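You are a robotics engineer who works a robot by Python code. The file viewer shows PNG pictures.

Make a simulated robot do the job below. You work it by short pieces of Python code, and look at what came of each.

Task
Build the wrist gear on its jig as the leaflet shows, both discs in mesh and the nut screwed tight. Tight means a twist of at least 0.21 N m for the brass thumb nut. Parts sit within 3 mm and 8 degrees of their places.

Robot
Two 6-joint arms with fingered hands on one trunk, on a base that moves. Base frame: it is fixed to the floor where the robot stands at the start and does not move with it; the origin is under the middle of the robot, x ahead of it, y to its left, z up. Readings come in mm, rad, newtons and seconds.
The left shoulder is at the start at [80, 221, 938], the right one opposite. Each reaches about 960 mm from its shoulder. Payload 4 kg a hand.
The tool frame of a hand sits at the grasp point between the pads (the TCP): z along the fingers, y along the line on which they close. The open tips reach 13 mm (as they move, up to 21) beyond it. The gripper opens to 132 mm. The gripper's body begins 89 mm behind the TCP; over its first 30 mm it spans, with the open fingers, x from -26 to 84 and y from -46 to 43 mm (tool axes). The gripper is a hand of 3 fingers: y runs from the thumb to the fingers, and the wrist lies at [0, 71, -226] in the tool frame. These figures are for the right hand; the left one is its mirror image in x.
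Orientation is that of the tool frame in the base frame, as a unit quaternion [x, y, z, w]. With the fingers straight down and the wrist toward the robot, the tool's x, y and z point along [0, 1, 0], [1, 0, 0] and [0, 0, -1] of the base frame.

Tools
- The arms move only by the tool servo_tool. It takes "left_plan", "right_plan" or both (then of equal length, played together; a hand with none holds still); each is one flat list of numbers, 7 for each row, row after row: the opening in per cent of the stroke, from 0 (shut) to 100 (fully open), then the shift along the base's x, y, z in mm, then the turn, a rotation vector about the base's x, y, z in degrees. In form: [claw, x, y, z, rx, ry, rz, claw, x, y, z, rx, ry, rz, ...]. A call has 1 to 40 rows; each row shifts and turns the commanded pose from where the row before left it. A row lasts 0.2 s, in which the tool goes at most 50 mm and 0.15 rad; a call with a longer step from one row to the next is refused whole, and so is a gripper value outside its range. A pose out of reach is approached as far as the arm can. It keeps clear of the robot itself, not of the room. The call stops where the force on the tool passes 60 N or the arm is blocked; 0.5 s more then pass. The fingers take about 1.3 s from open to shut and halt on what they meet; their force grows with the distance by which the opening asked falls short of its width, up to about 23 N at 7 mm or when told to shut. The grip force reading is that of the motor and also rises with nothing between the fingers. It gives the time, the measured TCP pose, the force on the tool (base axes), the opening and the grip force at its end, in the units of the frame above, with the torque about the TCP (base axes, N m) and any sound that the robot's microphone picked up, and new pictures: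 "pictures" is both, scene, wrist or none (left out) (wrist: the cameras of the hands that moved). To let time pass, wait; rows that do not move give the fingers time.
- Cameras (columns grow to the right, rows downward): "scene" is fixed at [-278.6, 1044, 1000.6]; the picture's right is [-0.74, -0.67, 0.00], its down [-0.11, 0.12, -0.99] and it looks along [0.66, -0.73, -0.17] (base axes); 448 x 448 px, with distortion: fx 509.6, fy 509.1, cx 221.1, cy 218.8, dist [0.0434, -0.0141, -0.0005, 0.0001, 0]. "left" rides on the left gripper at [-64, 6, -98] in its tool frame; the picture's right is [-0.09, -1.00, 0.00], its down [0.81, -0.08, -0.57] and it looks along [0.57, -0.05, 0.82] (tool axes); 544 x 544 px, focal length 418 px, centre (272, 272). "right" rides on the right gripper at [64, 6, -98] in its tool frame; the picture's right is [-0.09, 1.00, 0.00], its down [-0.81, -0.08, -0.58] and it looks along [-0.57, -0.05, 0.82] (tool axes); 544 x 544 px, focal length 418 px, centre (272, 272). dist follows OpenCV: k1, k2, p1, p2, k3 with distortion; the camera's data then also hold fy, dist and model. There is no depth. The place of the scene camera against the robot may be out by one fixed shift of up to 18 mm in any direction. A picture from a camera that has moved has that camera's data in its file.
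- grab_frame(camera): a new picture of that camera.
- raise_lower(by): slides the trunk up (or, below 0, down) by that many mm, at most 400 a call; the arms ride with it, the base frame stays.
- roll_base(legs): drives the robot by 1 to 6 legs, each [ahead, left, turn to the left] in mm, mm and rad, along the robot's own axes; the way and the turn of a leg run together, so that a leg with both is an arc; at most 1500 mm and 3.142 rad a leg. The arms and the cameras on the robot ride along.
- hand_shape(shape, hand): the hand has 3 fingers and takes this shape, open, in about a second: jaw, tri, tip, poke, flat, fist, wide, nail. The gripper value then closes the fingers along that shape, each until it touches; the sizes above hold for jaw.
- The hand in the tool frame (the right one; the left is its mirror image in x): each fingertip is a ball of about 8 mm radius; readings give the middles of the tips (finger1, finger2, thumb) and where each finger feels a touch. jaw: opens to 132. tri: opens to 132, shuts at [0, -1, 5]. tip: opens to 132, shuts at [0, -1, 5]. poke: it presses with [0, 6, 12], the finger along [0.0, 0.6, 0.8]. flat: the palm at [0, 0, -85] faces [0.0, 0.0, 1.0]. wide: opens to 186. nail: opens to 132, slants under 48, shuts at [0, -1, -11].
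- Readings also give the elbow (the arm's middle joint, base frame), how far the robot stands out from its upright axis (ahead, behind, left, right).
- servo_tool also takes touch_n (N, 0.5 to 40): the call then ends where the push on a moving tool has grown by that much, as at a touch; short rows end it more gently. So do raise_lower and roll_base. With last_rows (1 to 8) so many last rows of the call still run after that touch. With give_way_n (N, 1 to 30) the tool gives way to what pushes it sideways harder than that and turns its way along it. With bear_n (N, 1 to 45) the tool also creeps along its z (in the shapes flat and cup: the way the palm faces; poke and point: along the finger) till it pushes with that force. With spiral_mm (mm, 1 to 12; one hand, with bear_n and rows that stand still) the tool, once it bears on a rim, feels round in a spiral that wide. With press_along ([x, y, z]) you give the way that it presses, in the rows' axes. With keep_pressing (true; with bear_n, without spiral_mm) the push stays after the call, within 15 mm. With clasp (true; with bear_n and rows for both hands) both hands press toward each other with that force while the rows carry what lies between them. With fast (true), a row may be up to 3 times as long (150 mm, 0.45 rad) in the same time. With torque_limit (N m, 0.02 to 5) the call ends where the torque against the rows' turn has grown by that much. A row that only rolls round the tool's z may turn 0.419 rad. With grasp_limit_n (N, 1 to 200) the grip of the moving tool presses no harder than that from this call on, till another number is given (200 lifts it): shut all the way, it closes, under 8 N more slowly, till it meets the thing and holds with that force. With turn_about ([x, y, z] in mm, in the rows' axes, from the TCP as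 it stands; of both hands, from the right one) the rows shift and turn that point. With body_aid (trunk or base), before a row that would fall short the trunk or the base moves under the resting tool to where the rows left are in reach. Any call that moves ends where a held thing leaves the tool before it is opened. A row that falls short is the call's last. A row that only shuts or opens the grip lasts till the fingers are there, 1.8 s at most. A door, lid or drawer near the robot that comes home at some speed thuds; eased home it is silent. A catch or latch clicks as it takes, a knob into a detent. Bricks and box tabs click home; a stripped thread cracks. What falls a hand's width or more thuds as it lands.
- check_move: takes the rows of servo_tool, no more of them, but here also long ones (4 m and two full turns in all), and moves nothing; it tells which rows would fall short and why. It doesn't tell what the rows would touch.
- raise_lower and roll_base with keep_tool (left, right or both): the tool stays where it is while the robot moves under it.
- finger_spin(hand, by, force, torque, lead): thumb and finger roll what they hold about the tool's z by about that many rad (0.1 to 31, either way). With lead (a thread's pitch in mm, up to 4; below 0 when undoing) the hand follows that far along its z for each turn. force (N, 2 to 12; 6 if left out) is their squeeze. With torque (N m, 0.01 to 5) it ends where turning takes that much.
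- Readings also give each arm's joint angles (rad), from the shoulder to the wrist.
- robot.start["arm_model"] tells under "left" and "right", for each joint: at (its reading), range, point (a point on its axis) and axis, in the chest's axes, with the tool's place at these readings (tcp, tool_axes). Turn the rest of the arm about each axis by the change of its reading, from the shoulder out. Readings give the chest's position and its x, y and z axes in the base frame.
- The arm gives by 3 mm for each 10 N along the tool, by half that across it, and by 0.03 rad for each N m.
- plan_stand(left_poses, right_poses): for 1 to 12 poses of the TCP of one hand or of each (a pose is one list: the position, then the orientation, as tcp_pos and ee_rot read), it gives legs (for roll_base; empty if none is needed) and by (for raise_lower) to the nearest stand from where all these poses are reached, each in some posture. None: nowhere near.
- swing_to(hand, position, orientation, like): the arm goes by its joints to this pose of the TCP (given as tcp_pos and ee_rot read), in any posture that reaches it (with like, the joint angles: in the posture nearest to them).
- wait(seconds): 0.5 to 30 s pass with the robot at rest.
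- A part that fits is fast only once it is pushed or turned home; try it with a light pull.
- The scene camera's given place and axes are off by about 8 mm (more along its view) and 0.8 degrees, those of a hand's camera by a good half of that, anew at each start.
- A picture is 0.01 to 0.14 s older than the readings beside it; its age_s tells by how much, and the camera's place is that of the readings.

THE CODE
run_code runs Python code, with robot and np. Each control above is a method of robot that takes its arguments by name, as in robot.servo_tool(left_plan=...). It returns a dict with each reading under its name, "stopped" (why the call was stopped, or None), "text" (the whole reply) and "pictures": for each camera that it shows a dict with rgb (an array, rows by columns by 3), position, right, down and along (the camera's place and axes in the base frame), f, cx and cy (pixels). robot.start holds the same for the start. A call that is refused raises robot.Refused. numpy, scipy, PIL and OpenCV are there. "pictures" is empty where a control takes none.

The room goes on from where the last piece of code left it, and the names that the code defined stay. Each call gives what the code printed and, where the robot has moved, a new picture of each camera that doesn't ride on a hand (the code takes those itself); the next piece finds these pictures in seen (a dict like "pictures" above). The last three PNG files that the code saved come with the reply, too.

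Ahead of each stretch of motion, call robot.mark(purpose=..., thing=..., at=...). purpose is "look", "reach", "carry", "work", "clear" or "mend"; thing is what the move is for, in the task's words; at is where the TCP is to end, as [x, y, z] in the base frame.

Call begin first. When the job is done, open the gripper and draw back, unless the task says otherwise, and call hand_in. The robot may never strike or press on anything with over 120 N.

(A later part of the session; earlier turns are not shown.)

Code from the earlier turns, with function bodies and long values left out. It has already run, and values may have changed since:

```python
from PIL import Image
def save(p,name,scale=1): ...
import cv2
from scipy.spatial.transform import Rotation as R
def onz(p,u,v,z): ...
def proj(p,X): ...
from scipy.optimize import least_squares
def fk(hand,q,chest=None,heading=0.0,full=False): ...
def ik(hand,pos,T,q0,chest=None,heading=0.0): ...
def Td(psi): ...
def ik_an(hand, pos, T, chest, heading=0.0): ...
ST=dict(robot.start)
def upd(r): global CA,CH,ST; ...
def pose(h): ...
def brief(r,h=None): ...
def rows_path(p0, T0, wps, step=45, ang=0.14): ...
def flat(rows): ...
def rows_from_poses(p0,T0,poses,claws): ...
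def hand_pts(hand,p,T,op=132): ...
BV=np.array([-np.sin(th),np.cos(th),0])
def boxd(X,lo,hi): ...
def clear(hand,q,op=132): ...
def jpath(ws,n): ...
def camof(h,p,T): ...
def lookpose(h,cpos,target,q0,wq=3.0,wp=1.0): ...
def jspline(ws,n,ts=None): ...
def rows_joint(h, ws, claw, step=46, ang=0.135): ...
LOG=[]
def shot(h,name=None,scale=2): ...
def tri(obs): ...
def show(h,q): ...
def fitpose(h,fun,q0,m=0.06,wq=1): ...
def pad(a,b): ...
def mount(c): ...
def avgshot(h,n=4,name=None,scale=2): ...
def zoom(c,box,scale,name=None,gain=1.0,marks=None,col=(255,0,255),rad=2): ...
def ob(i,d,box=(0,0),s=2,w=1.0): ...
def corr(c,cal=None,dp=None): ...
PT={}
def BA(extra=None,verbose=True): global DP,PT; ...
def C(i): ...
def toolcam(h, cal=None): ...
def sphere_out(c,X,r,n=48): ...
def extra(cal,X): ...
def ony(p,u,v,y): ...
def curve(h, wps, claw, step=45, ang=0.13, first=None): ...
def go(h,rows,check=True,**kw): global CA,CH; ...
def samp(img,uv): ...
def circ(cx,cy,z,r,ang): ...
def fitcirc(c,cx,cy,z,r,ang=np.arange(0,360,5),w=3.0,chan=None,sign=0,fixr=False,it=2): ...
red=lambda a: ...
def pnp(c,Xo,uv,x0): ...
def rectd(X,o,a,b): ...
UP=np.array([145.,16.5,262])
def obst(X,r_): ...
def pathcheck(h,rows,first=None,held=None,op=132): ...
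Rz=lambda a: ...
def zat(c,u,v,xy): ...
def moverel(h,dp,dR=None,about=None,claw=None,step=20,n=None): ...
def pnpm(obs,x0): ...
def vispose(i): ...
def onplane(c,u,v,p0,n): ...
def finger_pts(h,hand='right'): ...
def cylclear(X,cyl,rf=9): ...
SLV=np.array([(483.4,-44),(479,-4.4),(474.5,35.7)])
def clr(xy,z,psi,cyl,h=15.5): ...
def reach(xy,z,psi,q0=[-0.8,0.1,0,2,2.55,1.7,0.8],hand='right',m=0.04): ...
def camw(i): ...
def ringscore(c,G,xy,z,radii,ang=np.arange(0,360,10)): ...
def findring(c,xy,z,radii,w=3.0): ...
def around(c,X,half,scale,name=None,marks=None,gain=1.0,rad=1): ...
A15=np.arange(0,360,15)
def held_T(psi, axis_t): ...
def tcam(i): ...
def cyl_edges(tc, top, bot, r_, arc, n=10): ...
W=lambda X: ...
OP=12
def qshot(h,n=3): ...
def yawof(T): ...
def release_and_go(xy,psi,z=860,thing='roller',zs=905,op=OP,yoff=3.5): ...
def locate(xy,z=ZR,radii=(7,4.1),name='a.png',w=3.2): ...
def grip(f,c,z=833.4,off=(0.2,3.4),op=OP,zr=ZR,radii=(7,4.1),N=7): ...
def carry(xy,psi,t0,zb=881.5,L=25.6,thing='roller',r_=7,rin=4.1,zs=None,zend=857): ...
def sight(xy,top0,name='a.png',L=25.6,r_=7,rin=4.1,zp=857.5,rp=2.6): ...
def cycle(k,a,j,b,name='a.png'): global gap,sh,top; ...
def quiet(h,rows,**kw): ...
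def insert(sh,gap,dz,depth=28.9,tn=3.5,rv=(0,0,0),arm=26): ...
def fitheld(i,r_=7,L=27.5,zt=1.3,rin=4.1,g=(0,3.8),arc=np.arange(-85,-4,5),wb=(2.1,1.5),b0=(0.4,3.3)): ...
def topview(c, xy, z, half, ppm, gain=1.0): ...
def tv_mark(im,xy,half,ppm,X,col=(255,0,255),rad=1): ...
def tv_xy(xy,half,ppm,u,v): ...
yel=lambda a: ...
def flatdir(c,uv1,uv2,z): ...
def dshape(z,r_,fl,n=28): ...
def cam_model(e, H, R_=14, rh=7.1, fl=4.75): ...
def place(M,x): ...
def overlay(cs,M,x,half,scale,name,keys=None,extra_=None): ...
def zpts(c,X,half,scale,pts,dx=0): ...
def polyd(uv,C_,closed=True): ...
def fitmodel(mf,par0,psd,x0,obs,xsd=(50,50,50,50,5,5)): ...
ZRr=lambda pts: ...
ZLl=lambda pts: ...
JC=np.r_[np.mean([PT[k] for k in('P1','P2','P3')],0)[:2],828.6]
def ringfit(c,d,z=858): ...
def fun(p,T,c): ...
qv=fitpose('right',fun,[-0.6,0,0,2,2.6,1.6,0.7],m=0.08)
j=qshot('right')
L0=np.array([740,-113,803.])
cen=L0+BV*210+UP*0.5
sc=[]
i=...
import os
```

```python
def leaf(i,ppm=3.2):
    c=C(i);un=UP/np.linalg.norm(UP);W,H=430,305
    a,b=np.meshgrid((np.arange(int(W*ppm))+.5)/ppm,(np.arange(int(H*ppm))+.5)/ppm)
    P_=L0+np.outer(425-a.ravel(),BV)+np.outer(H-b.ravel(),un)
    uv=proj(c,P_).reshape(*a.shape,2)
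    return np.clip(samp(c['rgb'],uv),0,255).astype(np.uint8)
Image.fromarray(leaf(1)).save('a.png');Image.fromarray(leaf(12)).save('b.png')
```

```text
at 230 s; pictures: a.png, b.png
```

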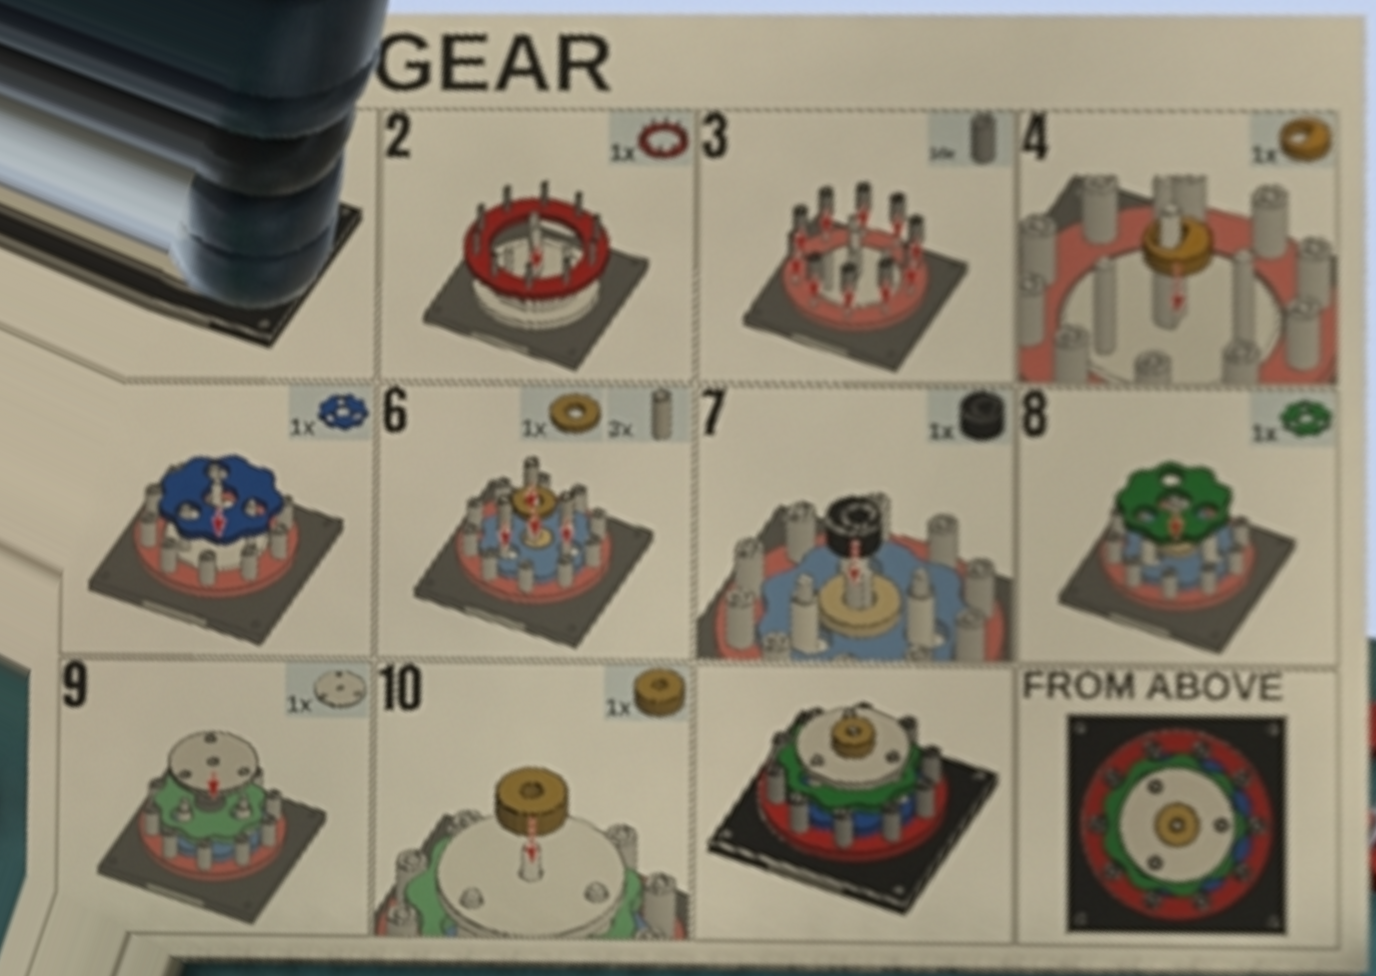

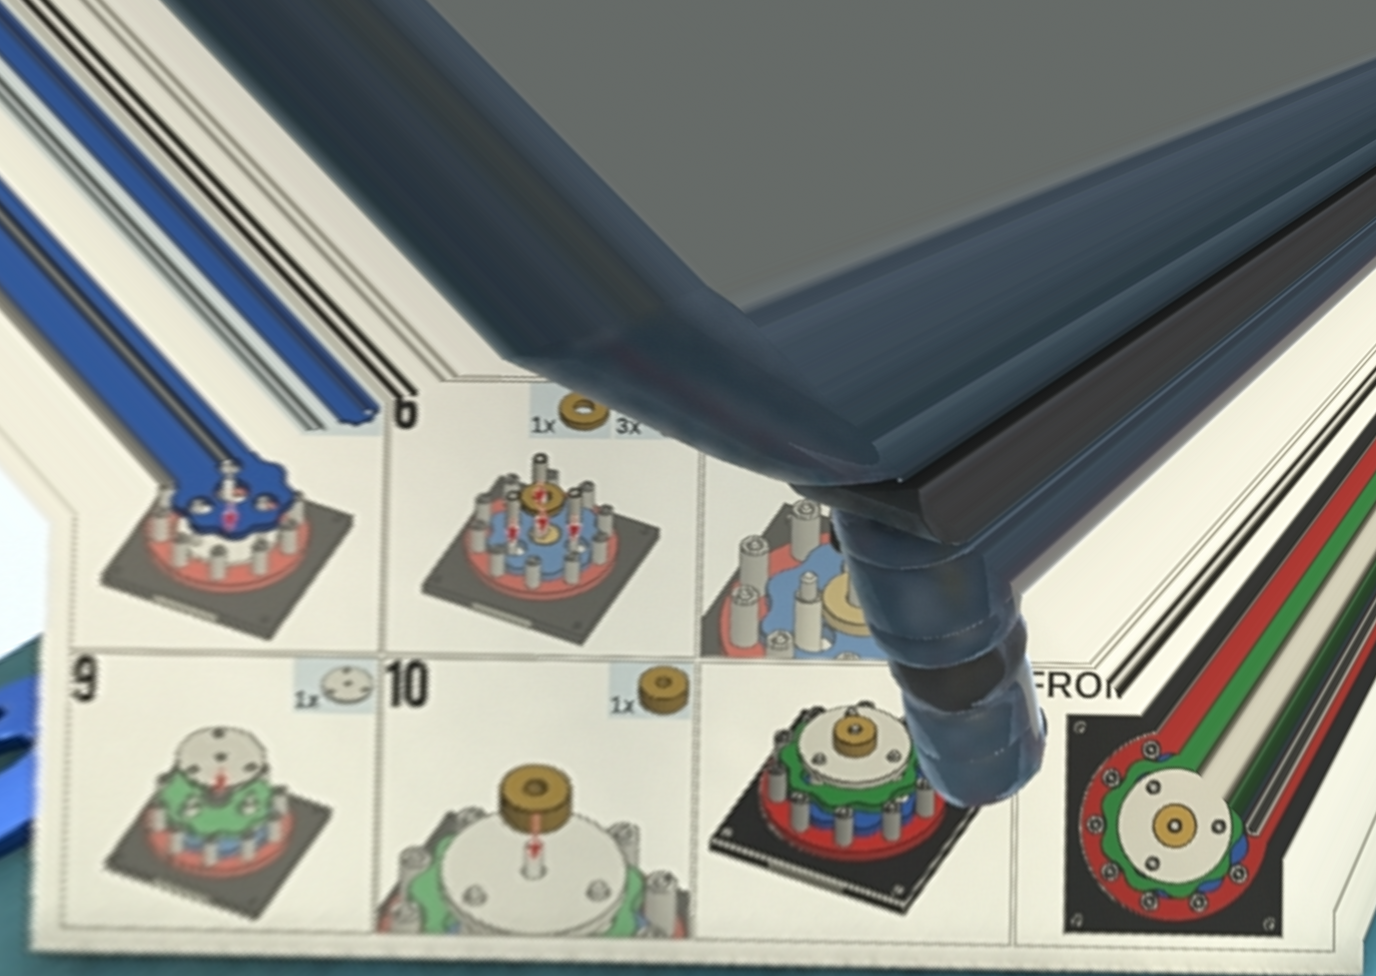

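```python
BLU=np.array([754.4,406.]);print(SLV,OP)
pl,Tl=pose('left');print(yawof(Tl),Tl[:,2])
TB=Td(221.5)
mid=R.from_matrix([Tl,TB]).mean([0.35,0.65]).as_matrix()
rowsL=curve('left',[(np.array([560,405,940.]),mid),(np.array([700,415,890.]),TB),(np.r_[BLU,858],TB)],100,step=40)
print(len(rowsL));pathcheck('left',rowsL)
print(robot.check_move(left_plan=flat(rowsL))['text'])
T1=Td(186);S0=np.array([483.4,-44.])
p1=np.r_[S0,875]-3.5*T1[:,1]
rowsR=curve('right',[(np.array([425,100,908.]),Td(195)),(np.array([470,-10,895.]),Td(188)),(p1,T1)],lambda s:100+(OP-100)*min(1,s*1.1),step=30)
print(len(rowsR));print(np.round(rowsR,1))
print(robot.check_move(right_plan=flat(rowsR))['text'])
```

```text
[[483.4 -44. ]
 [479.   -4.4]
 [474.5  35.7]] 12
195.94314099860097 [-0.1161936  -0.54771208 -0.82855931]
11
[422. 343. 967.] {'leaf': 243, 'chip': 710, 'rack': 503}
[452. 363. 963.] {'leaf': 225, 'chip': 721, 'rack': 503}
[484. 381. 957.] {'leaf': 208, 'chip': 717, 'rack': 504}
[518. 395. 950.] {'leaf': 192, 'chip': 708, 'rack': 504}
[552. 404. 942.] {'leaf': 177, 'chip': 695, 'rack': 502}
[588. 408. 932.] {'leaf': 162, 'chip': 678, 'rack': 499}
[623. 411. 921.] {'leaf': 139, 'chip': 662, 'rack': 495}
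[657. 414. 908.] {'leaf': 102, 'chip': 648, 'rack': 489}
[691. 415. 894.] {'leaf': 69, 'chip': 638, 'rack': 487}
[724. 413. 877.] {'leaf': 42, 'chip': 625, 'rack': 481}
[754. 406. 858.] {'leaf': 24, 'chip': 608, 'rack': 473}
every row is in reach
left fingertips at the last pose, as now bent (base frame): [[689.0, 366.0, 854.0], [705.0, 348.0, 854.0], [809.0, 456.0, 855.0]]
8
[[ 87.9   7.6 -26.1   5.5   0.5   0.7  -1.5]
 [ 75.8   8.7 -26.9   3.    0.3   0.4  -1.6]
 [ 63.7   9.5 -26.3  -0.5   0.    0.   -1.6]
 [ 51.6  10.1 -26.   -2.    0.    0.   -1.7]
 [ 39.5  10.6 -25.6  -3.3  -0.   -0.   -1.7]
 [ 27.4  11.  -25.1  -4.5  -0.   -0.   -1.6]
 [ 15.3  11.4 -24.3  -7.7  -0.   -0.   -1.5]
 [ 12.   10.9 -21.2 -14.9  -0.   -0.   -1.3]]
right hand would fall short: row 8 (row 8: joint 4 at its end (1 is at the shoulder); short by 20.0 mm and 0.017 rad; another posture of the arm reaches the last pose; with body_aid the robot looks for a place from which the rows are in reach)
right fingertips at the last pose, as now bent (base frame): [[465.0, -59.0, 887.0], [461.0, -35.0, 887.0], [511.0, -42.0, 888.0]]
at 230 s; pictures: scene
```

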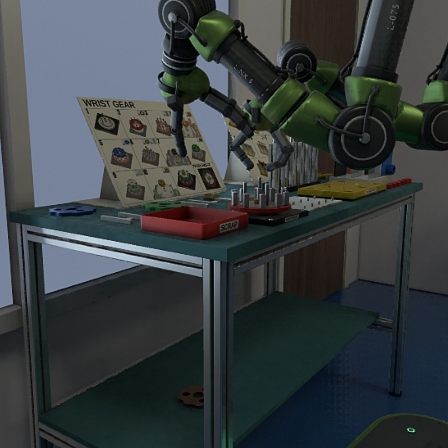

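```python
for s in SLV:
    print(s,[(z,[p for p in range(90,230,6) if reach(s,z,p)][::1][0],[p for p in range(90,230,6) if reach(s,z,p)][-1]) for z in (840,875,905)])
OPIN={k:JC[:2]+32.1*np.array([np.cos(np.radians(a)),np.sin(np.radians(a))]) for k,a in (('P1',36.4),('P2',156.3),('P3',-83.7))}
for k,s in OPIN.items():
    print(k,s.round(1),PT[k].round(1),[(z,[p for p in range(90,260,4) if reach(s,z,p)][0],[p for p in range(90,260,4) if reach(s,z,p)][-1]) for z in (875,900,930)])
print(ik('right',np.r_[S0,875],Td(170),[-0.8,0.1,0,2,2.55,1.7,0.8],heading=0))
```

```text
[483.4 -44. ] [(840, 114, 174), (875, 120, 174), (905, 126, 174)]
[479.   -4.4] [(840, 114, 180), (875, 120, 180), (905, 126, 180)]
[474.5  35.7] [(840, 120, 186), (875, 126, 186), (905, 132, 186)]
P1 [431.3 178.6] [431.4 178.7 876.3] [(875, 134, 202), (900, 138, 202), (930, 142, 202)]
P2 [376.1 172.5] [376.2 172.4 876.4] [(875, 142, 206), (900, 146, 206), (930, 154, 206)]
P3 [409.  127.6] [409.  127.6 876.5] [(875, 138, 198), (900, 142, 198), (930, 150, 198)]
(array([-0.51373944,  0.05893148,  0.        ,  1.98264373,  2.71996982,
        1.47648787,  0.60511366]), np.float64(1.068656005626266e-06))
at 230 s; pictures: none, as the robot has not moved
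```

```python
S0=np.array(SLV[1]);T1=Td(177);p1=np.r_[S0,885]-3.5*T1[:,1]
robot.mark(purpose='clear',thing='orange cam',at=[float(x) for x in p1])
r=upd(robot.hand_shape(shape='tri',hand='right'));brief(r,'right')
rowsR=curve('right',[(np.array([425,110,906.]),Td(193)),(np.array([465,25,897.]),Td(181)),(p1,T1)],lambda s:100+(30-100)*s,step=22)
rowsL=curve('left',[(np.array([560,405,940.]),mid),(np.array([700,415,890.]),TB),(np.r_[BLU,862],TB)],100,step=40)
a,b=pad(rowsL,rowsR);print(len(rowsL),len(rowsR))
t=robot.check_move(left_plan=flat(a),right_plan=flat(b))['text'];print(t)
assert t.startswith('every')
robot.mark(purpose='reach',thing='blue disc',at=[754.4,406,812])
r=upd(robot.servo_tool(left_plan=flat(a),right_plan=flat(b)));brief(r,'left');brief(r,'right')
iL=qshot('left');iR=qshot('right');save(LOG[iL],'l.png',2);save(LOG[iR],'r.png',2);print(iL,iR)
```

```text
t 230.5 stopped None
  right pos [407.2 158.4 899.3] yaw 198.4 z [ 0.019 -0.014 -1.   ] F [0.2, 0.1, 0.0] M [0.0, 0.0, -0.01] open 130.5 gf 0.1 q [-0.96  0.22  0.    1.85  2.72  1.48  0.54]
11 9
every row is in reach
left fingertips at the last pose, as now bent (base frame): [[690.0, 366.0, 857.0], [705.0, 348.0, 857.0], [809.0, 456.0, 859.0]]
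right fingertips at the last pose, as now bent (base frame): [[407.0, -14.0, 881.0], [409.0, 10.0, 881.0], [554.0, -9.0, 881.0]]
t 233.6 stopped None
  left pos [752.8 406.9 861.4] yaw 221.3 z [-0.003 -0.001 -1.   ] F [0.3, 0.3, 0.7] M [0.01, 0.01, -0.01] open 131.6 gf 0.1 q [ 0.22  0.77  0.    0.86 -0.37 -1.02 -2.54]
t 233.6 stopped None
  right pos [481.   -5.  886.6] yaw 177.2 z [ 0.001 -0.001 -1.   ] F [-0.6, 0.1, -0.1] M [-0.01, -0.03, 0.03] open 39.5 gf 0.0 q [-0.59  0.1   0.    1.97  2.74  1.48  0.55]
93 94
at 234 s; pictures: scene, l.png, r.png
```

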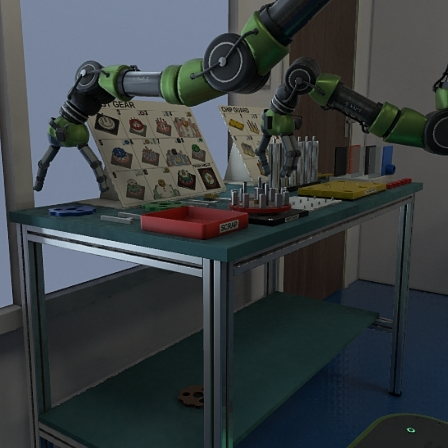

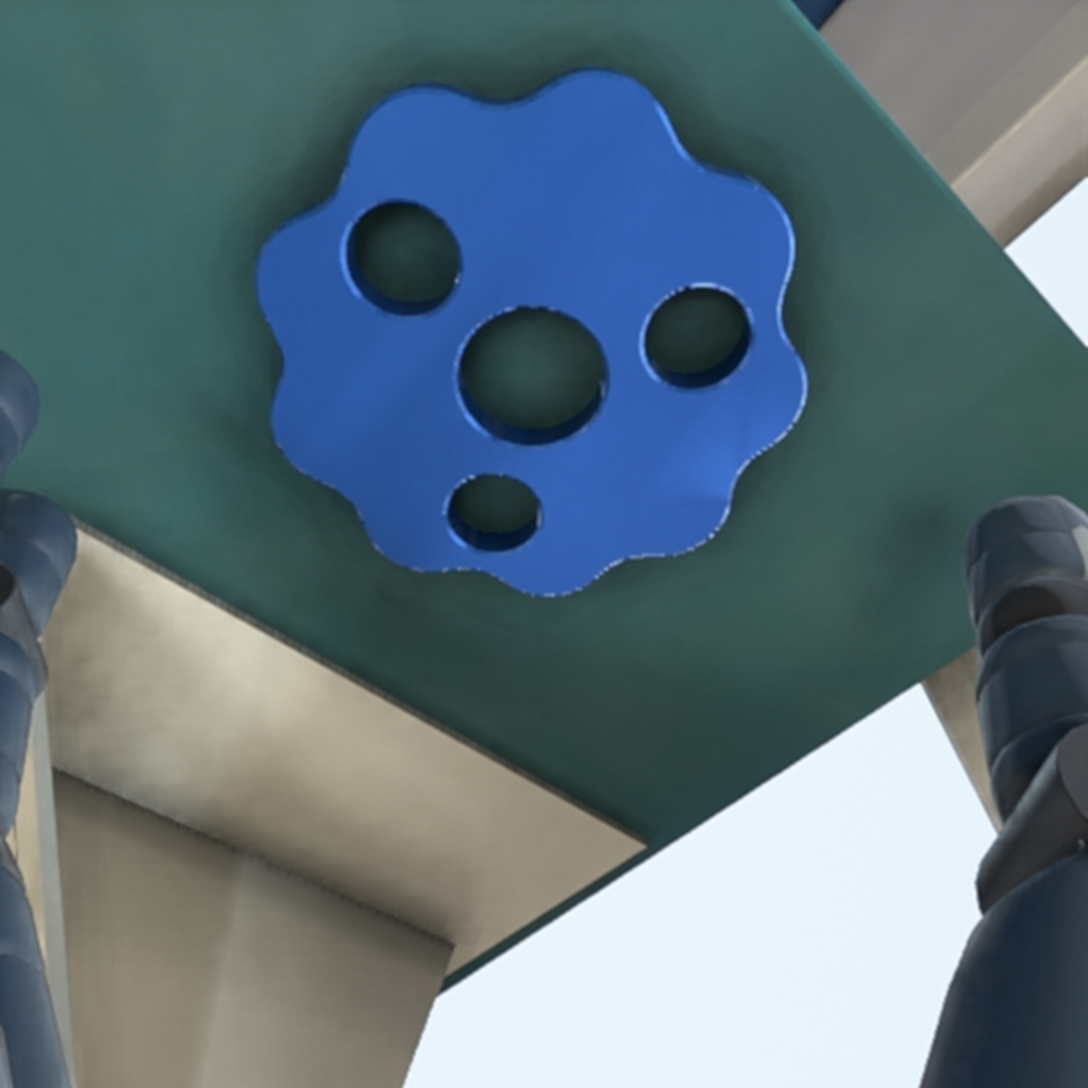

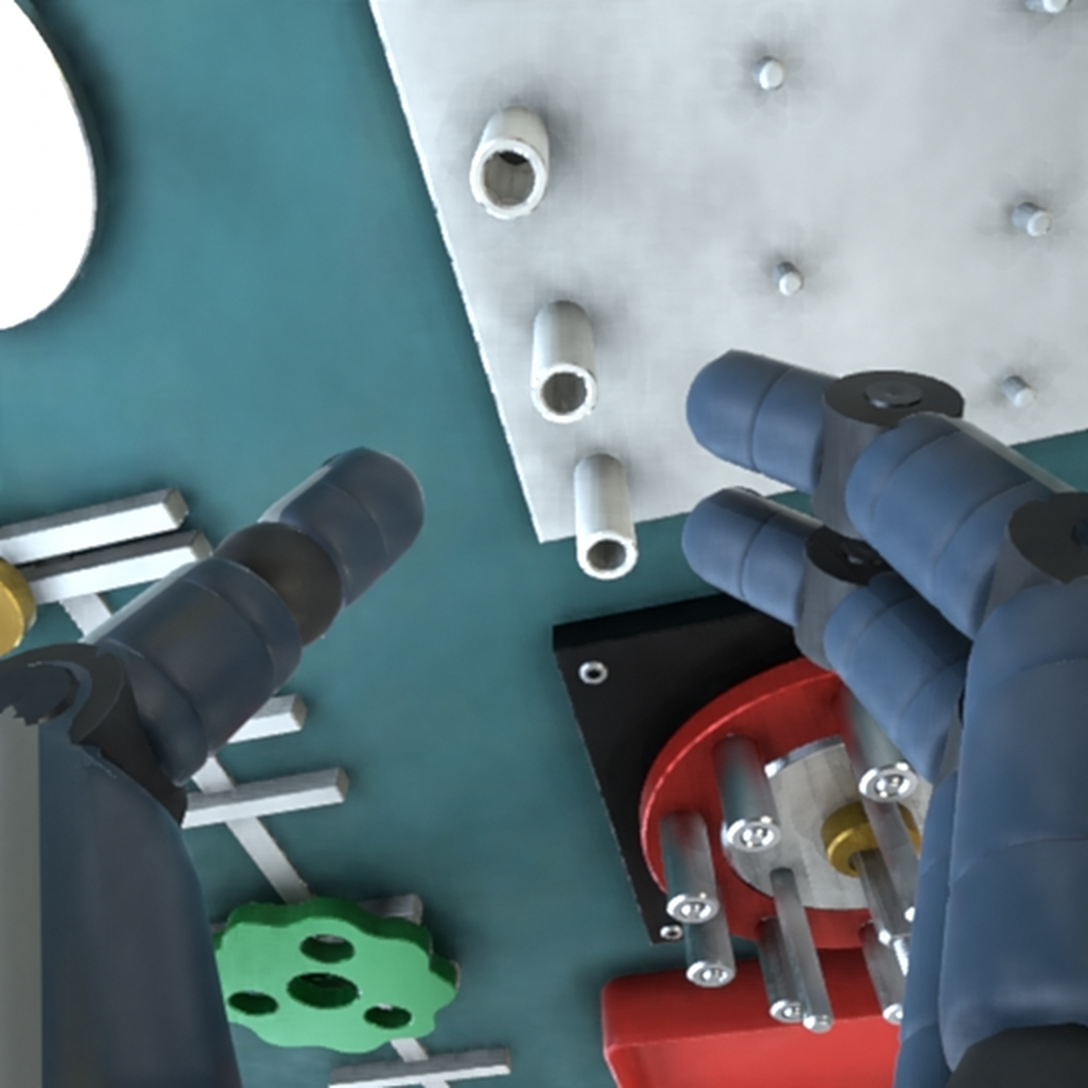

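```python
def cyc(off=7.2,Rr=58.,e=3.,N=10,n=216):
    # outline with a valley at azimuth 0 ; returns points and outward normals
    t=np.linspace(0,2*np.pi,n,endpoint=False)
    x=Rr*np.cos(t)-e*np.cos(N*t);y=Rr*np.sin(t)-e*np.sin(N*t)
    dx=-Rr*np.sin(t)+e*N*np.sin(N*t);dy=Rr*np.cos(t)-e*N*np.cos(N*t);l=np.hypot(dx,dy);nn=np.stack([dy/l,-dx/l],1)
    return np.stack([x,y],1)-off*nn,nn
def disc_edges(off=7.2,rc=14.3,rh=9.5,Rh=32.,ch=0.7,H=8.,hph=0.):
    # list of (name, xy, outward normal of the material)
    out=[('rim',*cyc(off))];a=np.radians(np.arange(0,360,10));u=np.stack([np.cos(a),np.sin(a)],1)
    out.append(('c',u*rc,-u))
    for k in range(3):
        b=np.radians(120*k+hph);out.append(('h',Rh*np.array([np.cos(b),np.sin(b)])+u*rh,-u))
    return out
def disc_sil(c,x,par,hph=0.,H=8.,ch=0.7,top_only=False):
    # outline points that the camera sees against the background; x: top-face centre + yaw,pitch,roll (deg)
    Rm=R.from_euler('zyx',x[3:6],degrees=True).as_matrix();cam=Rm.T@(np.array(c['position'])-x[:3]);P_=[];N_=[];K=[]
    for nm,xy,nn in disc_edges(*par,hph=hph):
        v=cam[:2]-xy;f=(v*nn).sum(1)/cam[2]   # >0: the wall faces the camera
        z=np.where(f>0,-H+ch,-ch)
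        P_.append(np.c_[xy,z]);N_.append(np.c_[nn,0*z]);K+=[(nm,ff) for ff in f]
    return np.concatenate(P_)@Rm.T+x[:3],np.concatenate(N_)@Rm.T,K
def blue(a): return (a[...,2]-a[...,1])/(a.sum(-1)+30)*255
def green(a): return (a[...,1]-a[...,2])/(a.sum(-1)+30)*255
def disc_fit(cs,x0,par0=(7.2,14.3,9.5,32.),chan=blue,xsd=(20,20,.3,20,.3,.3),psd=(1,1,1,.2),hph=0.,H=8.,ws=(7,4,2,2),keep=None,thr=8,show=True):
    y=np.r_[x0,par0,H];y0=y.copy();sd=np.r_[xsd,psd,0.01 if psd[0]<0.05 else 1.0]
    for w in ws:
        obs=[]
        for c in cs:
            G=cv2.GaussianBlur(chan(c['rgb'].astype(np.float32)).astype(np.float32),(0,0),0.6)
            P_,N_,K=disc_sil(c,y[:6],y[6:10],hph,y[10]);uv=proj(c,P_);t=proj(c,P_+0.3*np.cross(N_,R.from_euler('zyx',y[3:6],degrees=True).apply([0,0,1.])))-uv
            n=np.c_[t[:,1],-t[:,0]];n/=np.linalg.norm(n,axis=1)[:,None];n*=np.sign(((proj(c,P_+0.3*N_)-uv)*n).sum(1))[:,None]
            s=np.arange(-w,w+.01,.25);pr=samp(G,uv[:,None]+s[None,:,None]*n[:,None]);g=-np.gradient(pr,axis=1)*4;j=g.argmax(1)
            ok=(g.max(1)>thr)&(j>0)&(j<len(s)-1)&(uv>3).all(1)&(uv<541).all(1)&np.array([abs(k[1])>0.03 for k in K])
            if keep is not None: ok&=keep(c,P_,K)
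            obs.append((c,ok,uv+s[j][:,None]*n,n))
        def f(y):
            return np.concatenate([((proj(c,disc_sil(c,y[:6],y[6:10],hph,y[10])[0])-q)*n).sum(1)[ok]*2 for c,ok,q,n in obs]+[(y-y0)/sd])
        s_=least_squares(f,y,loss='cauchy');y=s_.x
    e=np.sqrt(np.diag(np.linalg.inv(s_.jac.T@s_.jac)))
    if show: print('pose',y[:6].round(2),'sd',e[:6].round(2),'\npar',y[6:].round(2),'n',[int(o[1].sum()) for o in obs],'med px %.2f'%(np.median(abs(s_.fun))/2))
    return y,obs
c=camw(iL);print(c['p'].round(1),yawof(c['Tm']))
y,obs=disc_fit([c],[754.4,406,809.4,181.5,0,0])
P_,_,_=disc_sil(c,y[:6],y[6:10],0,y[10]);zoom(c,(115,20,415,310),4,'a.png',1.3,proj(c,P_),rad=1)
```

```text
[752.8 407.4 861.2] 221.35332969958054
pose [7.5472e+02 4.0630e+02 8.0753e+02 1.8123e+02 7.4000e-01 1.0000e-02] sd [0.27 0.28 0.86 0.07 0.17 0.13] 
par [ 6.9  14.13  9.7  32.36  8.22] n [327] med px 0.40
at 234 s; pictures: a.png
```

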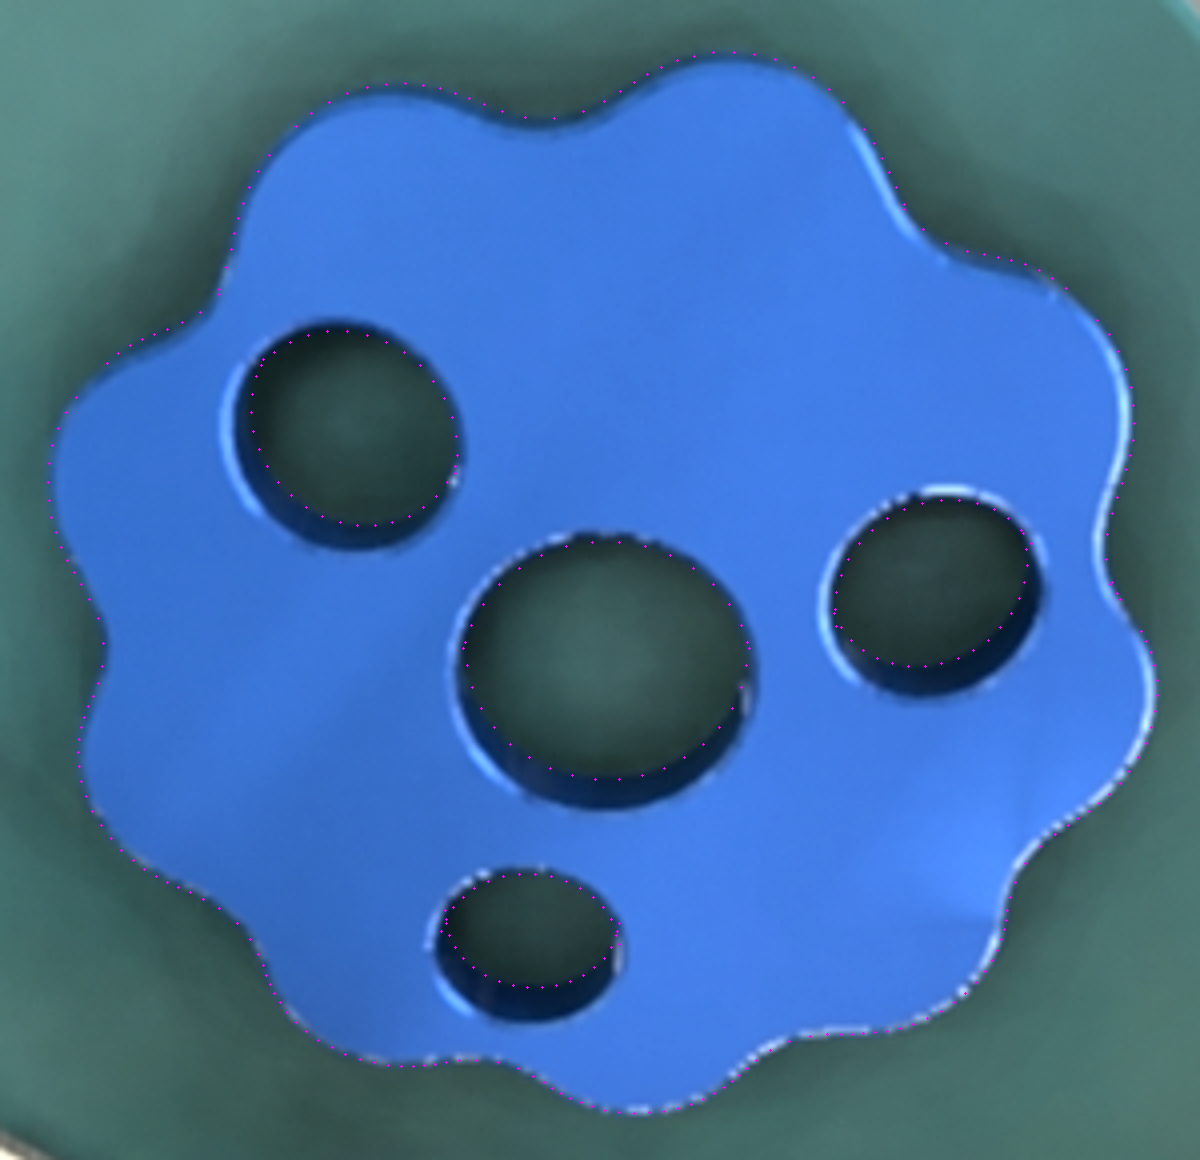

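```python
xy,nn=cyc(7.4);
def touch_y(x,sgn,rot=0):
    # centre of a tip ball that touches the outline; grip axis along the valley (azimuth 0)
    ys=np.arange(75,45,-.05)*sgn;d=np.array([np.hypot(xy[:,0]-y_,xy[:,1]-x).min() for y_ in ys]);return ys[np.argmax(d<8)]
yp,yt=touch_y(12,1),touch_y(0,-1);print(yp,yt,ST['left_fingertips'])
offy=(yp+yt)/2+0.4
TB=Td(221.3);TB=R.from_rotvec(TB[:,0]*np.radians(-0.6)).as_matrix()@TB
print('tip z', [(TB@np.array(t))[2].round(1) for t in ST['left_fingertips']],offy)
BLU=np.array([754.4,406.5]);tgt=np.r_[BLU,819]+offy*Td(221.3)[:,1]
rows=curve('left',[(tgt,TB)],lambda s:100-9*s,step=15);print(np.round(rows,1))
r=go('left',rows)
print(r['left_fingertips'],[(pose('left')[0]+pose('left')[1]@np.array(t)).round(1) for t in r['left_fingertips']])
i=qshot('left');c=camw(i);y,obs=disc_fit([c],[754.4,406.5,808,181.3,0,0]);save(c,'l.png',2)
print(c['p'],c['Tm'].T@(y[:3]-c['p']),yawof(c['Tm']))
```

```text
59.100000000000904 -61.550000000000765 [[-12.5, 73.7, 5.2], [11.8, 74.2, 5.7], [-0.7, -74.8, 3.6]]
tip z [np.float64(-4.4), np.float64(-4.9), np.float64(-4.4)] -0.8249999999999303
[[ 97.    0.7   0.  -14.1  -0.1   0.1  -0. ]
 [ 94.    0.7   0.  -14.1  -0.1   0.1  -0. ]
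 [ 91.    0.7   0.  -14.1  -0.1   0.1  -0. ]]
t 234.8 stopped None
  left pos [755.7 406.1 818.7] yaw 221.3 z [-0.01  -0.007 -1.   ] F [0.8, -0.7, 0.6] M [0.02, 0.01, -0.01] open 124.1 gf 0.1 q [ 0.22  0.83  0.    0.63 -0.41 -0.87 -2.47]
[[-11.7, 64.5, 8.0], [12.4, 63.6, 7.9], [0.0, -62.3, 6.9]] [array([699.5, 372.2, 811.5]), array([716.1, 354.7, 811.5]), array([802.4, 447.2, 811.1])]
pose [7.5324e+02 4.0394e+02 8.0782e+02 1.8125e+02 2.4000e-01 2.0000e-02] sd [0.13 0.16 0.34 0.04 0.08 0.08] 
par [ 7.06 14.06  9.72 32.19  8.54] n [329] med px 0.28
[756.04360176 406.35723901 818.19267882] [-0.01325697  3.58873158 10.41660827] 221.29169323283548
at 235 s; pictures: scene, l.png
```

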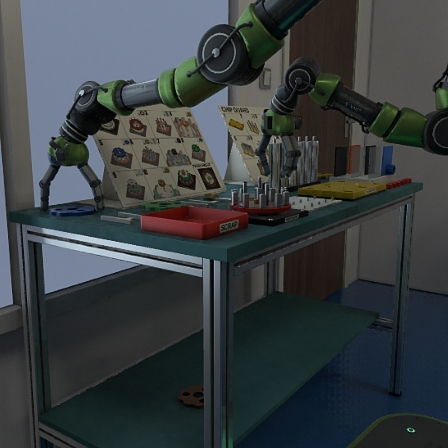

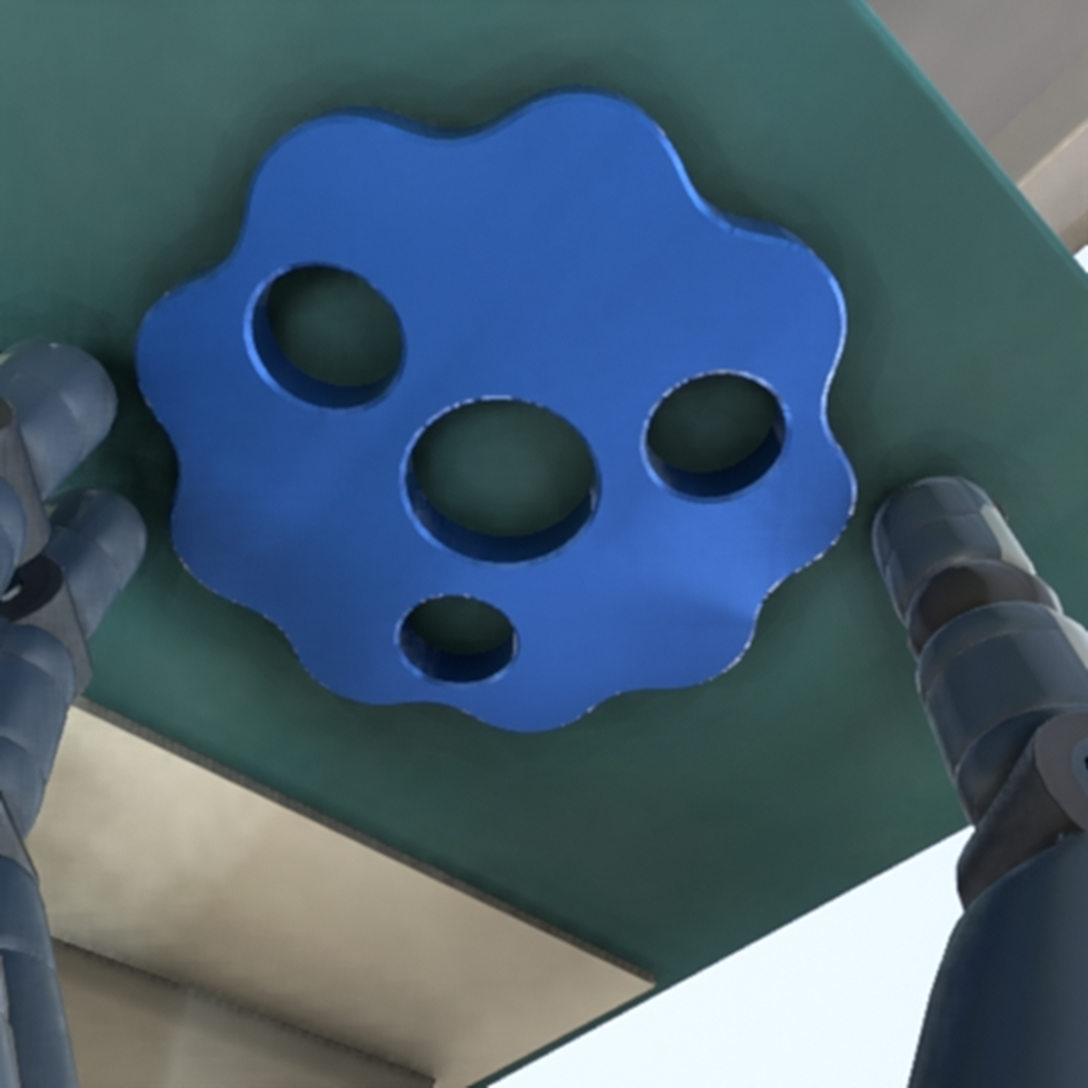

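```python
d=1.3*Td(221.3)[:,1]
r=go('left',[[91,d[0],d[1],-1.5,0,0,0],[91,0,0,0,0,0,0],[91,0,0,0,0,0,0],[91,0,0,0,0,0,0]],check=False,bear_n=3)
print(r['left_fingertips'])
r=go('left',[[0,0,0,0,0,0,0]],check=False,bear_n=3,grasp_limit_n=10)
print(r['left_fingertips'],r.get('left_touch'))
i=qshot('left');c=camw(i);y,obs=disc_fit([c],[754,405,808,181.3,0,0]);save(c,'l.png',2)
print(c['p'],c['Tm'].T@(y[:3]-c['p']),yawof(c['Tm']))
```

```text
t 236.0 stopped None
  left pos [755.5 406.2 814. ] yaw 221.3 z [-0.01  -0.007 -1.   ] F [-0.6, -0.2, -0.3] M [0.02, 0.01, 0.0] open 120.0 gf 0.2 q [ 0.22  0.82  0.    0.62 -0.42 -0.86 -2.46]
   ['left_mean force: [-0.12, -0.3, 0.11]', 'left_touch: [-, -, [0.0, -69.4, 13.1]]', 'right_mean force: [0.16, 0.08, 0.1]']
[[-12.2, 67.5, 5.2], [11.8, 67.7, 5.1], [0.1, -69.3, 4.6]]
t 237.8 stopped None
  left pos [755.8 406.  813.9] yaw 221.3 z [-0.009 -0.005 -1.   ] F [0.7, -0.3, 1.8] M [-0.01, -0.01, 0.0] open 97.7 gf 9.6 q [ 0.22  0.82  0.    0.61 -0.42 -0.86 -2.46]
   ['left_touch: [[-12.0, 54.1, 5.7], [12.1, 54.9, 7.3], [-0.9, -53.3, 6.5]]']
[[-12.4, 58.8, 4.5], [12.3, 59.8, 4.2], [-1.0, -57.7, 3.8]] [[-12.0, 54.1, 5.7], [12.1, 54.9, 7.3], [-0.9, -53.3, 6.5]]
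pose [7.5365e+02 4.0398e+02 8.0896e+02 1.8147e+02 3.2000e-01 7.0000e-02] sd [0.2  0.23 0.47 0.05 0.08 0.07] 
par [ 6.92 14.24  9.88 32.35  8.94] n [312] med px 0.30
[755.33541962 405.81830862 813.03727169] [0.27836632 2.44788616 4.0956314 ] 221.31653890221406
at 238 s; pictures: scene, l.png
```

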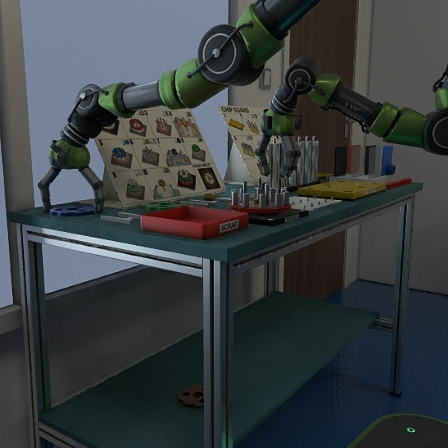

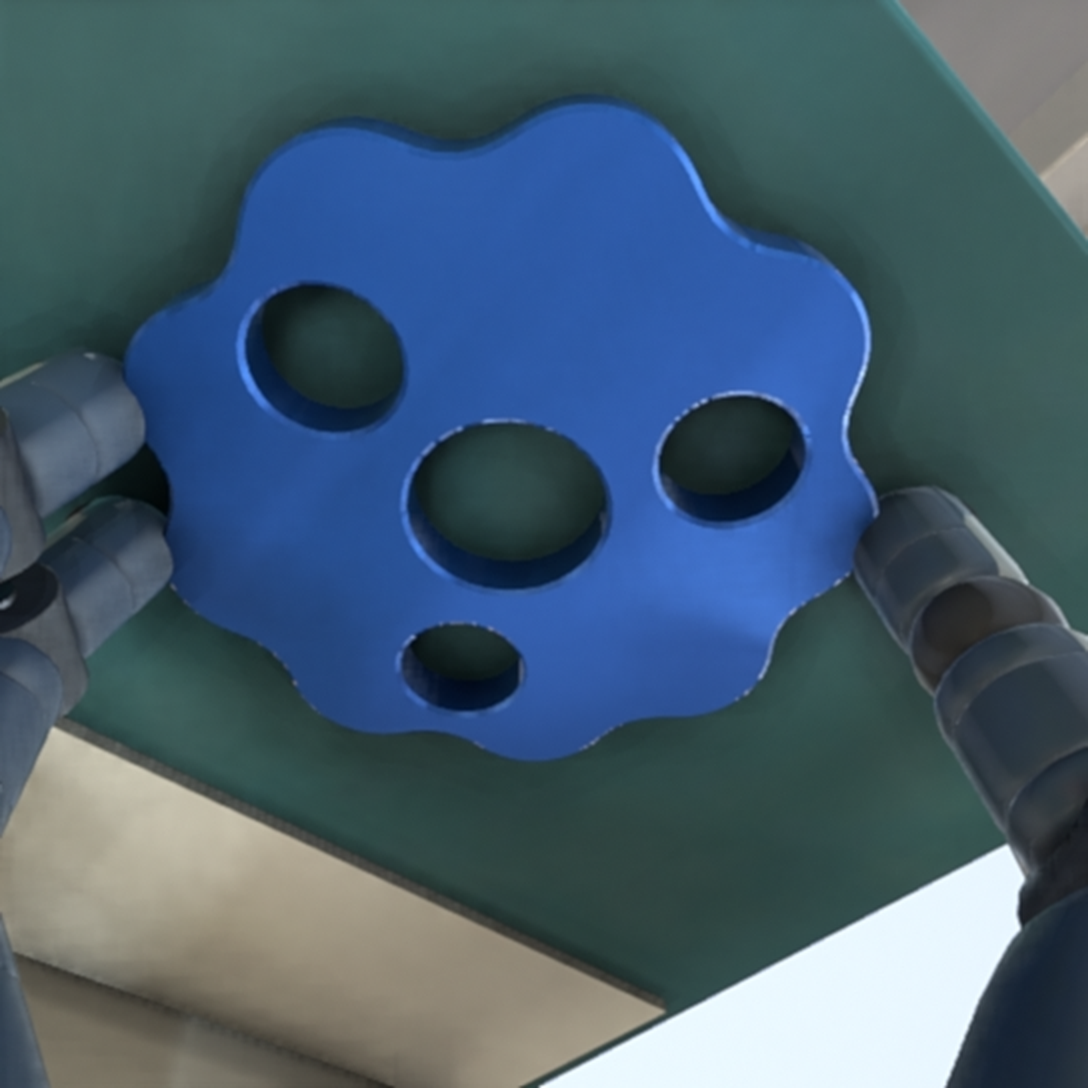

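```python
r=go('left',[[0,0,0,-1.5,0,0,0],[0,0,0,-1,0,0,0]]+[[0,0,0,0,0,0,0]]*3,check=False,bear_n=6,grasp_limit_n=2.5)
print(r['left_fingertips'],r.get('left_touch'))
```

```text
t 239.3 stopped None
  left pos [755.9 406.  813.9] yaw 221.3 z [-0.009 -0.005 -1.   ] F [-1.8, -0.1, 6.0] M [0.09, -0.12, -0.01] open 99.3 gf 3.0 q [ 0.22  0.83  0.    0.6  -0.42 -0.85 -2.45]
   ['left_mean force: [-0.4, 0.13, 7.12]', 'left_touch: [[-12.8, 52.6, 5.1], [11.5, 58.8, 9.1], [0.4, -58.6, 9.4]]', 'right_mean force: [-0.3, 0.09, 0.04]']
[[-12.4, 58.8, 4.5], [12.3, 59.8, 4.2], [-1.0, -57.7, 3.8]] [[-12.8, 52.6, 5.1], [11.5, 58.8, 9.1], [0.4, -58.6, 9.4]]
at 239 s; pictures: scene
```

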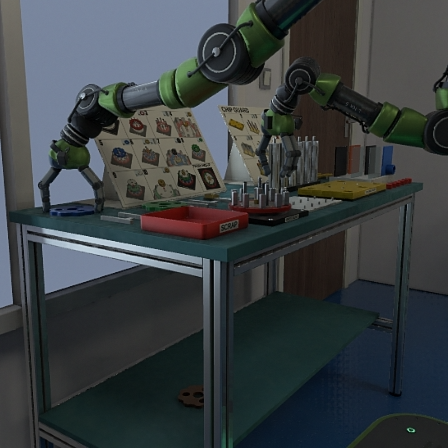

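```python
r=go('left',[[0,0,0,0,0,0,0]]*2,check=False,bear_n=3,grasp_limit_n=10)
print(r['left_fingertips'],r.get('left_touch'))
robot.mark(purpose='carry',thing='blue disc',at=[405.8,156.8,872])
r=go('left',[[0,0,0,6,0,0,0],[0,-2,-1,8,0,0,0]],check=False)
print(r['left_fingertips'],r.get('left_touch'))
def held_disc(h,x0,chan=blue,hph=0.,par0=(7.0,14.15,9.8,32.2),H=8.5,**kw):
    i=qshot(h);c=camw(i);x=np.r_[c['p']+c['Tm']@x0[:3],yawof(c['Tm'])+x0[3],0,0]
    y,obs=disc_fit([c],x,par0,chan=chan,hph=hph,H=H,xsd=(20,20,20,20,5,5),psd=(.02,.1,.1,.02),**kw)
    t=c['Tm'].T@(y[:3]-c['p']);n=R.from_euler('zyx',y[3:6],degrees=True).apply([0,0,1.])
    print('in tool',t.round(2),'yaw off %.2f'%(y[3]-yawof(c['Tm'])),'normal',n.round(3),'in tool',(c['Tm'].T@n).round(3));return i,y,t
i,y,t=held_disc('left',np.array([0.3,2.4,4.5,-39.9]))
i0=i-1;c0=camw(i0);y0,_=disc_fit([c0],[753.6,404,808.7,181.4,0,0],(7.0,14.15,9.8,32.2),H=8.5,xsd=(20,20,20,20,5,5),psd=(.02,.1,.1,.02));print('before',c0['Tm'].T@(y0[:3]-c0['p']))
save(LOG[i],'l.png',2)
```

```text
t 240.1 stopped None
  left pos [755.8 406.  814. ] yaw 221.3 z [-0.009 -0.005 -1.   ] F [0.1, -0.4, 3.6] M [0.01, -0.03, 0.0] open 98.5 gf 9.9 q [ 0.22  0.82  0.    0.61 -0.42 -0.85 -2.46]
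   ['left_mean force: [-0.38, -0.56, 4.84]', 'left_touch: [[-11.9, 55.5, 6.8], [12.0, 55.2, 7.1], [-0.6, -53.1, 7.0]]', 'right_mean force: [0.11, 0.49, 0.14]']
[[-12.4, 58.8, 4.5], [12.3, 59.8, 4.2], [-1.0, -57.7, 3.8]] [[-11.9, 55.5, 6.8], [12.0, 55.2, 7.1], [-0.6, -53.1, 7.0]]
t 241.7 stopped None
  left pos [753.  405.1 827. ] yaw 221.3 z [-0.01  -0.007 -1.   ] F [0.2, 0.0, -0.7] M [-0.02, -0.02, 0.02] open 98.3 gf 9.6 q [ 0.22  0.79  0.    0.71 -0.4  -0.92 -2.49]
   ['left_touch: [[-12.9, 53.1, 4.4], [12.1, 53.1, 5.2], [-0.9, -50.9, 4.7]]']
[[-12.4, 58.8, 4.5], [12.3, 59.8, 4.2], [-1.0, -57.7, 3.8]] [[-12.9, 53.1, 4.4], [12.1, 53.1, 5.2], [-0.9, -50.9, 4.7]]
pose [ 7.5116e+02  4.0414e+02  8.2262e+02  1.8165e+02 -7.0000e-02 -2.7000e-01] sd [0.03 0.03 0.07 0.05 0.09 0.08] 
par [ 7.   13.84  9.55 32.2   8.5 ] n [308] med px 0.43
in tool [-0.18  2.43  4.33] yaw off -39.68 normal [-0.001  0.005  1.   ] in tool [-0.005  0.008 -1.   ]
pose [7.5349e+02 4.0411e+02 8.0909e+02 1.8148e+02 2.1000e-01 6.0000e-02] sd [0.03 0.03 0.06 0.05 0.08 0.07] 
par [ 7.   14.09  9.74 32.2   8.5 ] n [310] med px 0.32
before [0.06453903 2.46575911 3.97427536]
at 242 s; pictures: scene, l.png
```

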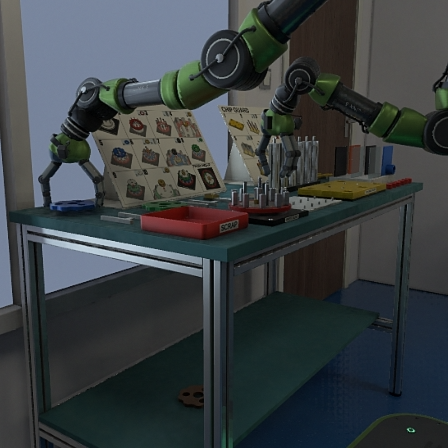

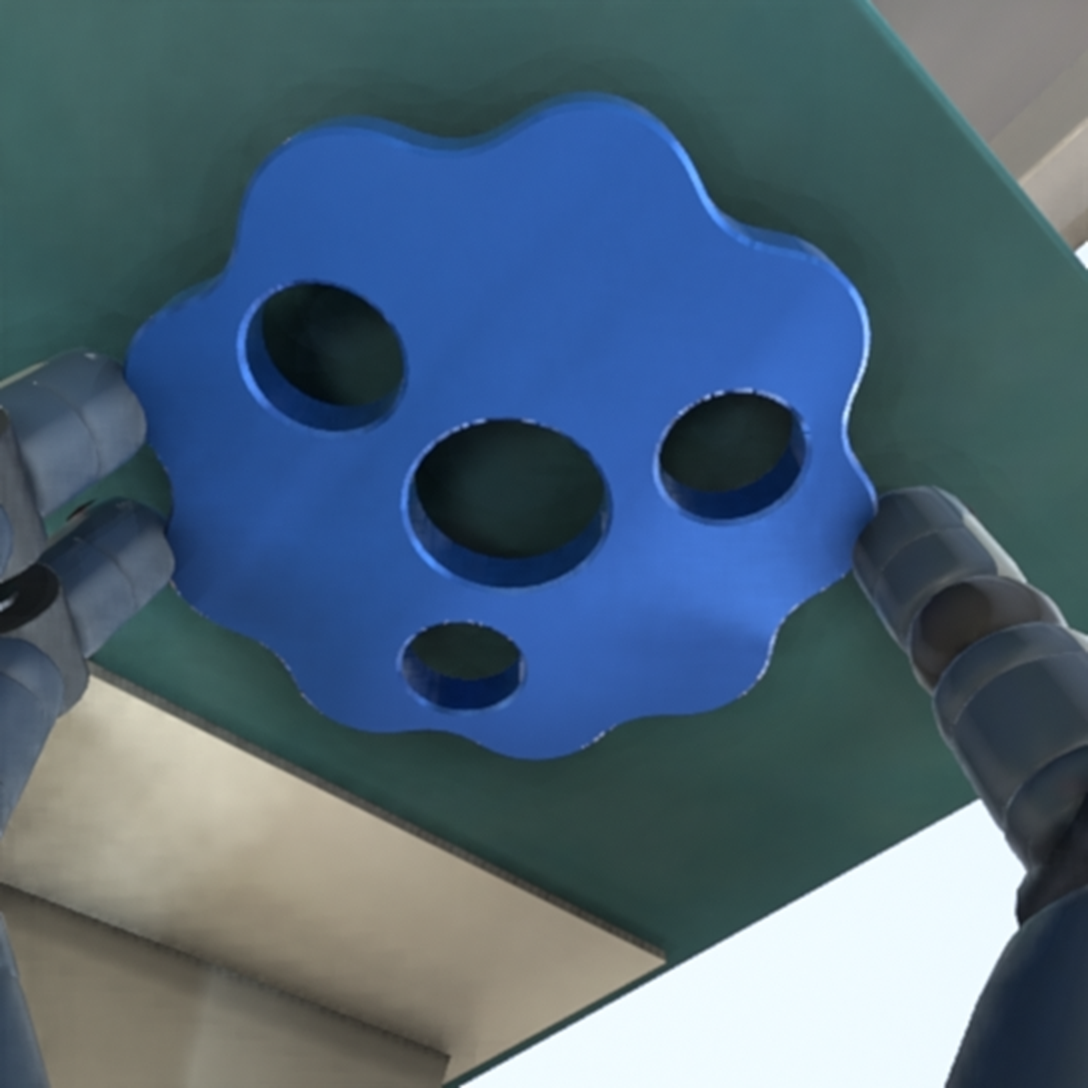

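```python
tB=t.copy();pl,Tl=pose('left');DC=np.array([405.8,156.8])
def Ty(a): return Rz(a-yawof(Tl))@Tl
TJ=Ty(197.55);pj=np.r_[DC,902.5]-TJ@tB;print(pj,yawof(TJ))
rows=curve('left',[(np.array([700,398,842.]),Ty(219)),(np.array([630,365,862.]),Ty(214)),(np.array([545,275,892.]),Ty(206)),(np.array([470,205,908.]),Ty(200)),(pj,TJ)],0,step=28)
hp=np.c_[circ(0,2.4,8,50,A15)];pathcheck('left',rows,held=(hp,np.full(len(hp),5.)),op=102)
print(robot.check_move(left_plan=flat(rows))['text'])
```

```text
[408.221657   157.3718233  906.79632795] 197.55000000000004
[726. 403. 835.] {'leaf': 25, 'chip': 613, 'rack': 465}
[700. 398. 842.] {'leaf': 35, 'chip': 617, 'rack': 461}
[674. 390. 849.] {'leaf': 36, 'chip': 613, 'rack': 456}
[650. 378. 856.] {'leaf': 41, 'chip': 607, 'rack': 449}
[627. 363. 863.] {'leaf': 51, 'chip': 599, 'rack': 440}
[607. 346. 870.] {'leaf': 63, 'chip': 589, 'rack': 422}
[589. 326. 877.] {'leaf': 77, 'chip': 577, 'rack': 402}
[571. 305. 884.] {'leaf': 90, 'chip': 564, 'rack': 382}
[554. 284. 889.] {'leaf': 104, 'chip': 554, 'rack': 364}
[535. 265. 895.] {'leaf': 124, 'chip': 547, 'rack': 347}
[515. 246. 901.] {'leaf': 145, 'chip': 539, 'rack': 332}
[495. 227. 905.] {'leaf': 166, 'chip': 532, 'rack': 318}
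[474. 209. 908.] {'leaf': 187, 'chip': 527, 'rack': 306}
[453. 191. 908.] {'leaf': 207, 'chip': 523, 'rack': 297}
[431. 174. 908.] {'leaf': 228, 'chip': 521, 'rack': 291}
[408. 157. 907.] {'leaf': 250, 'chip': 522, 'rack': 289}
every row is in reach
left fingertips at the last pose, as now bent (base frame): [[347.0, 150.0, 902.0], [355.0, 128.0, 902.0], [462.0, 174.0, 902.0]]
at 242 s; pictures: scene
```

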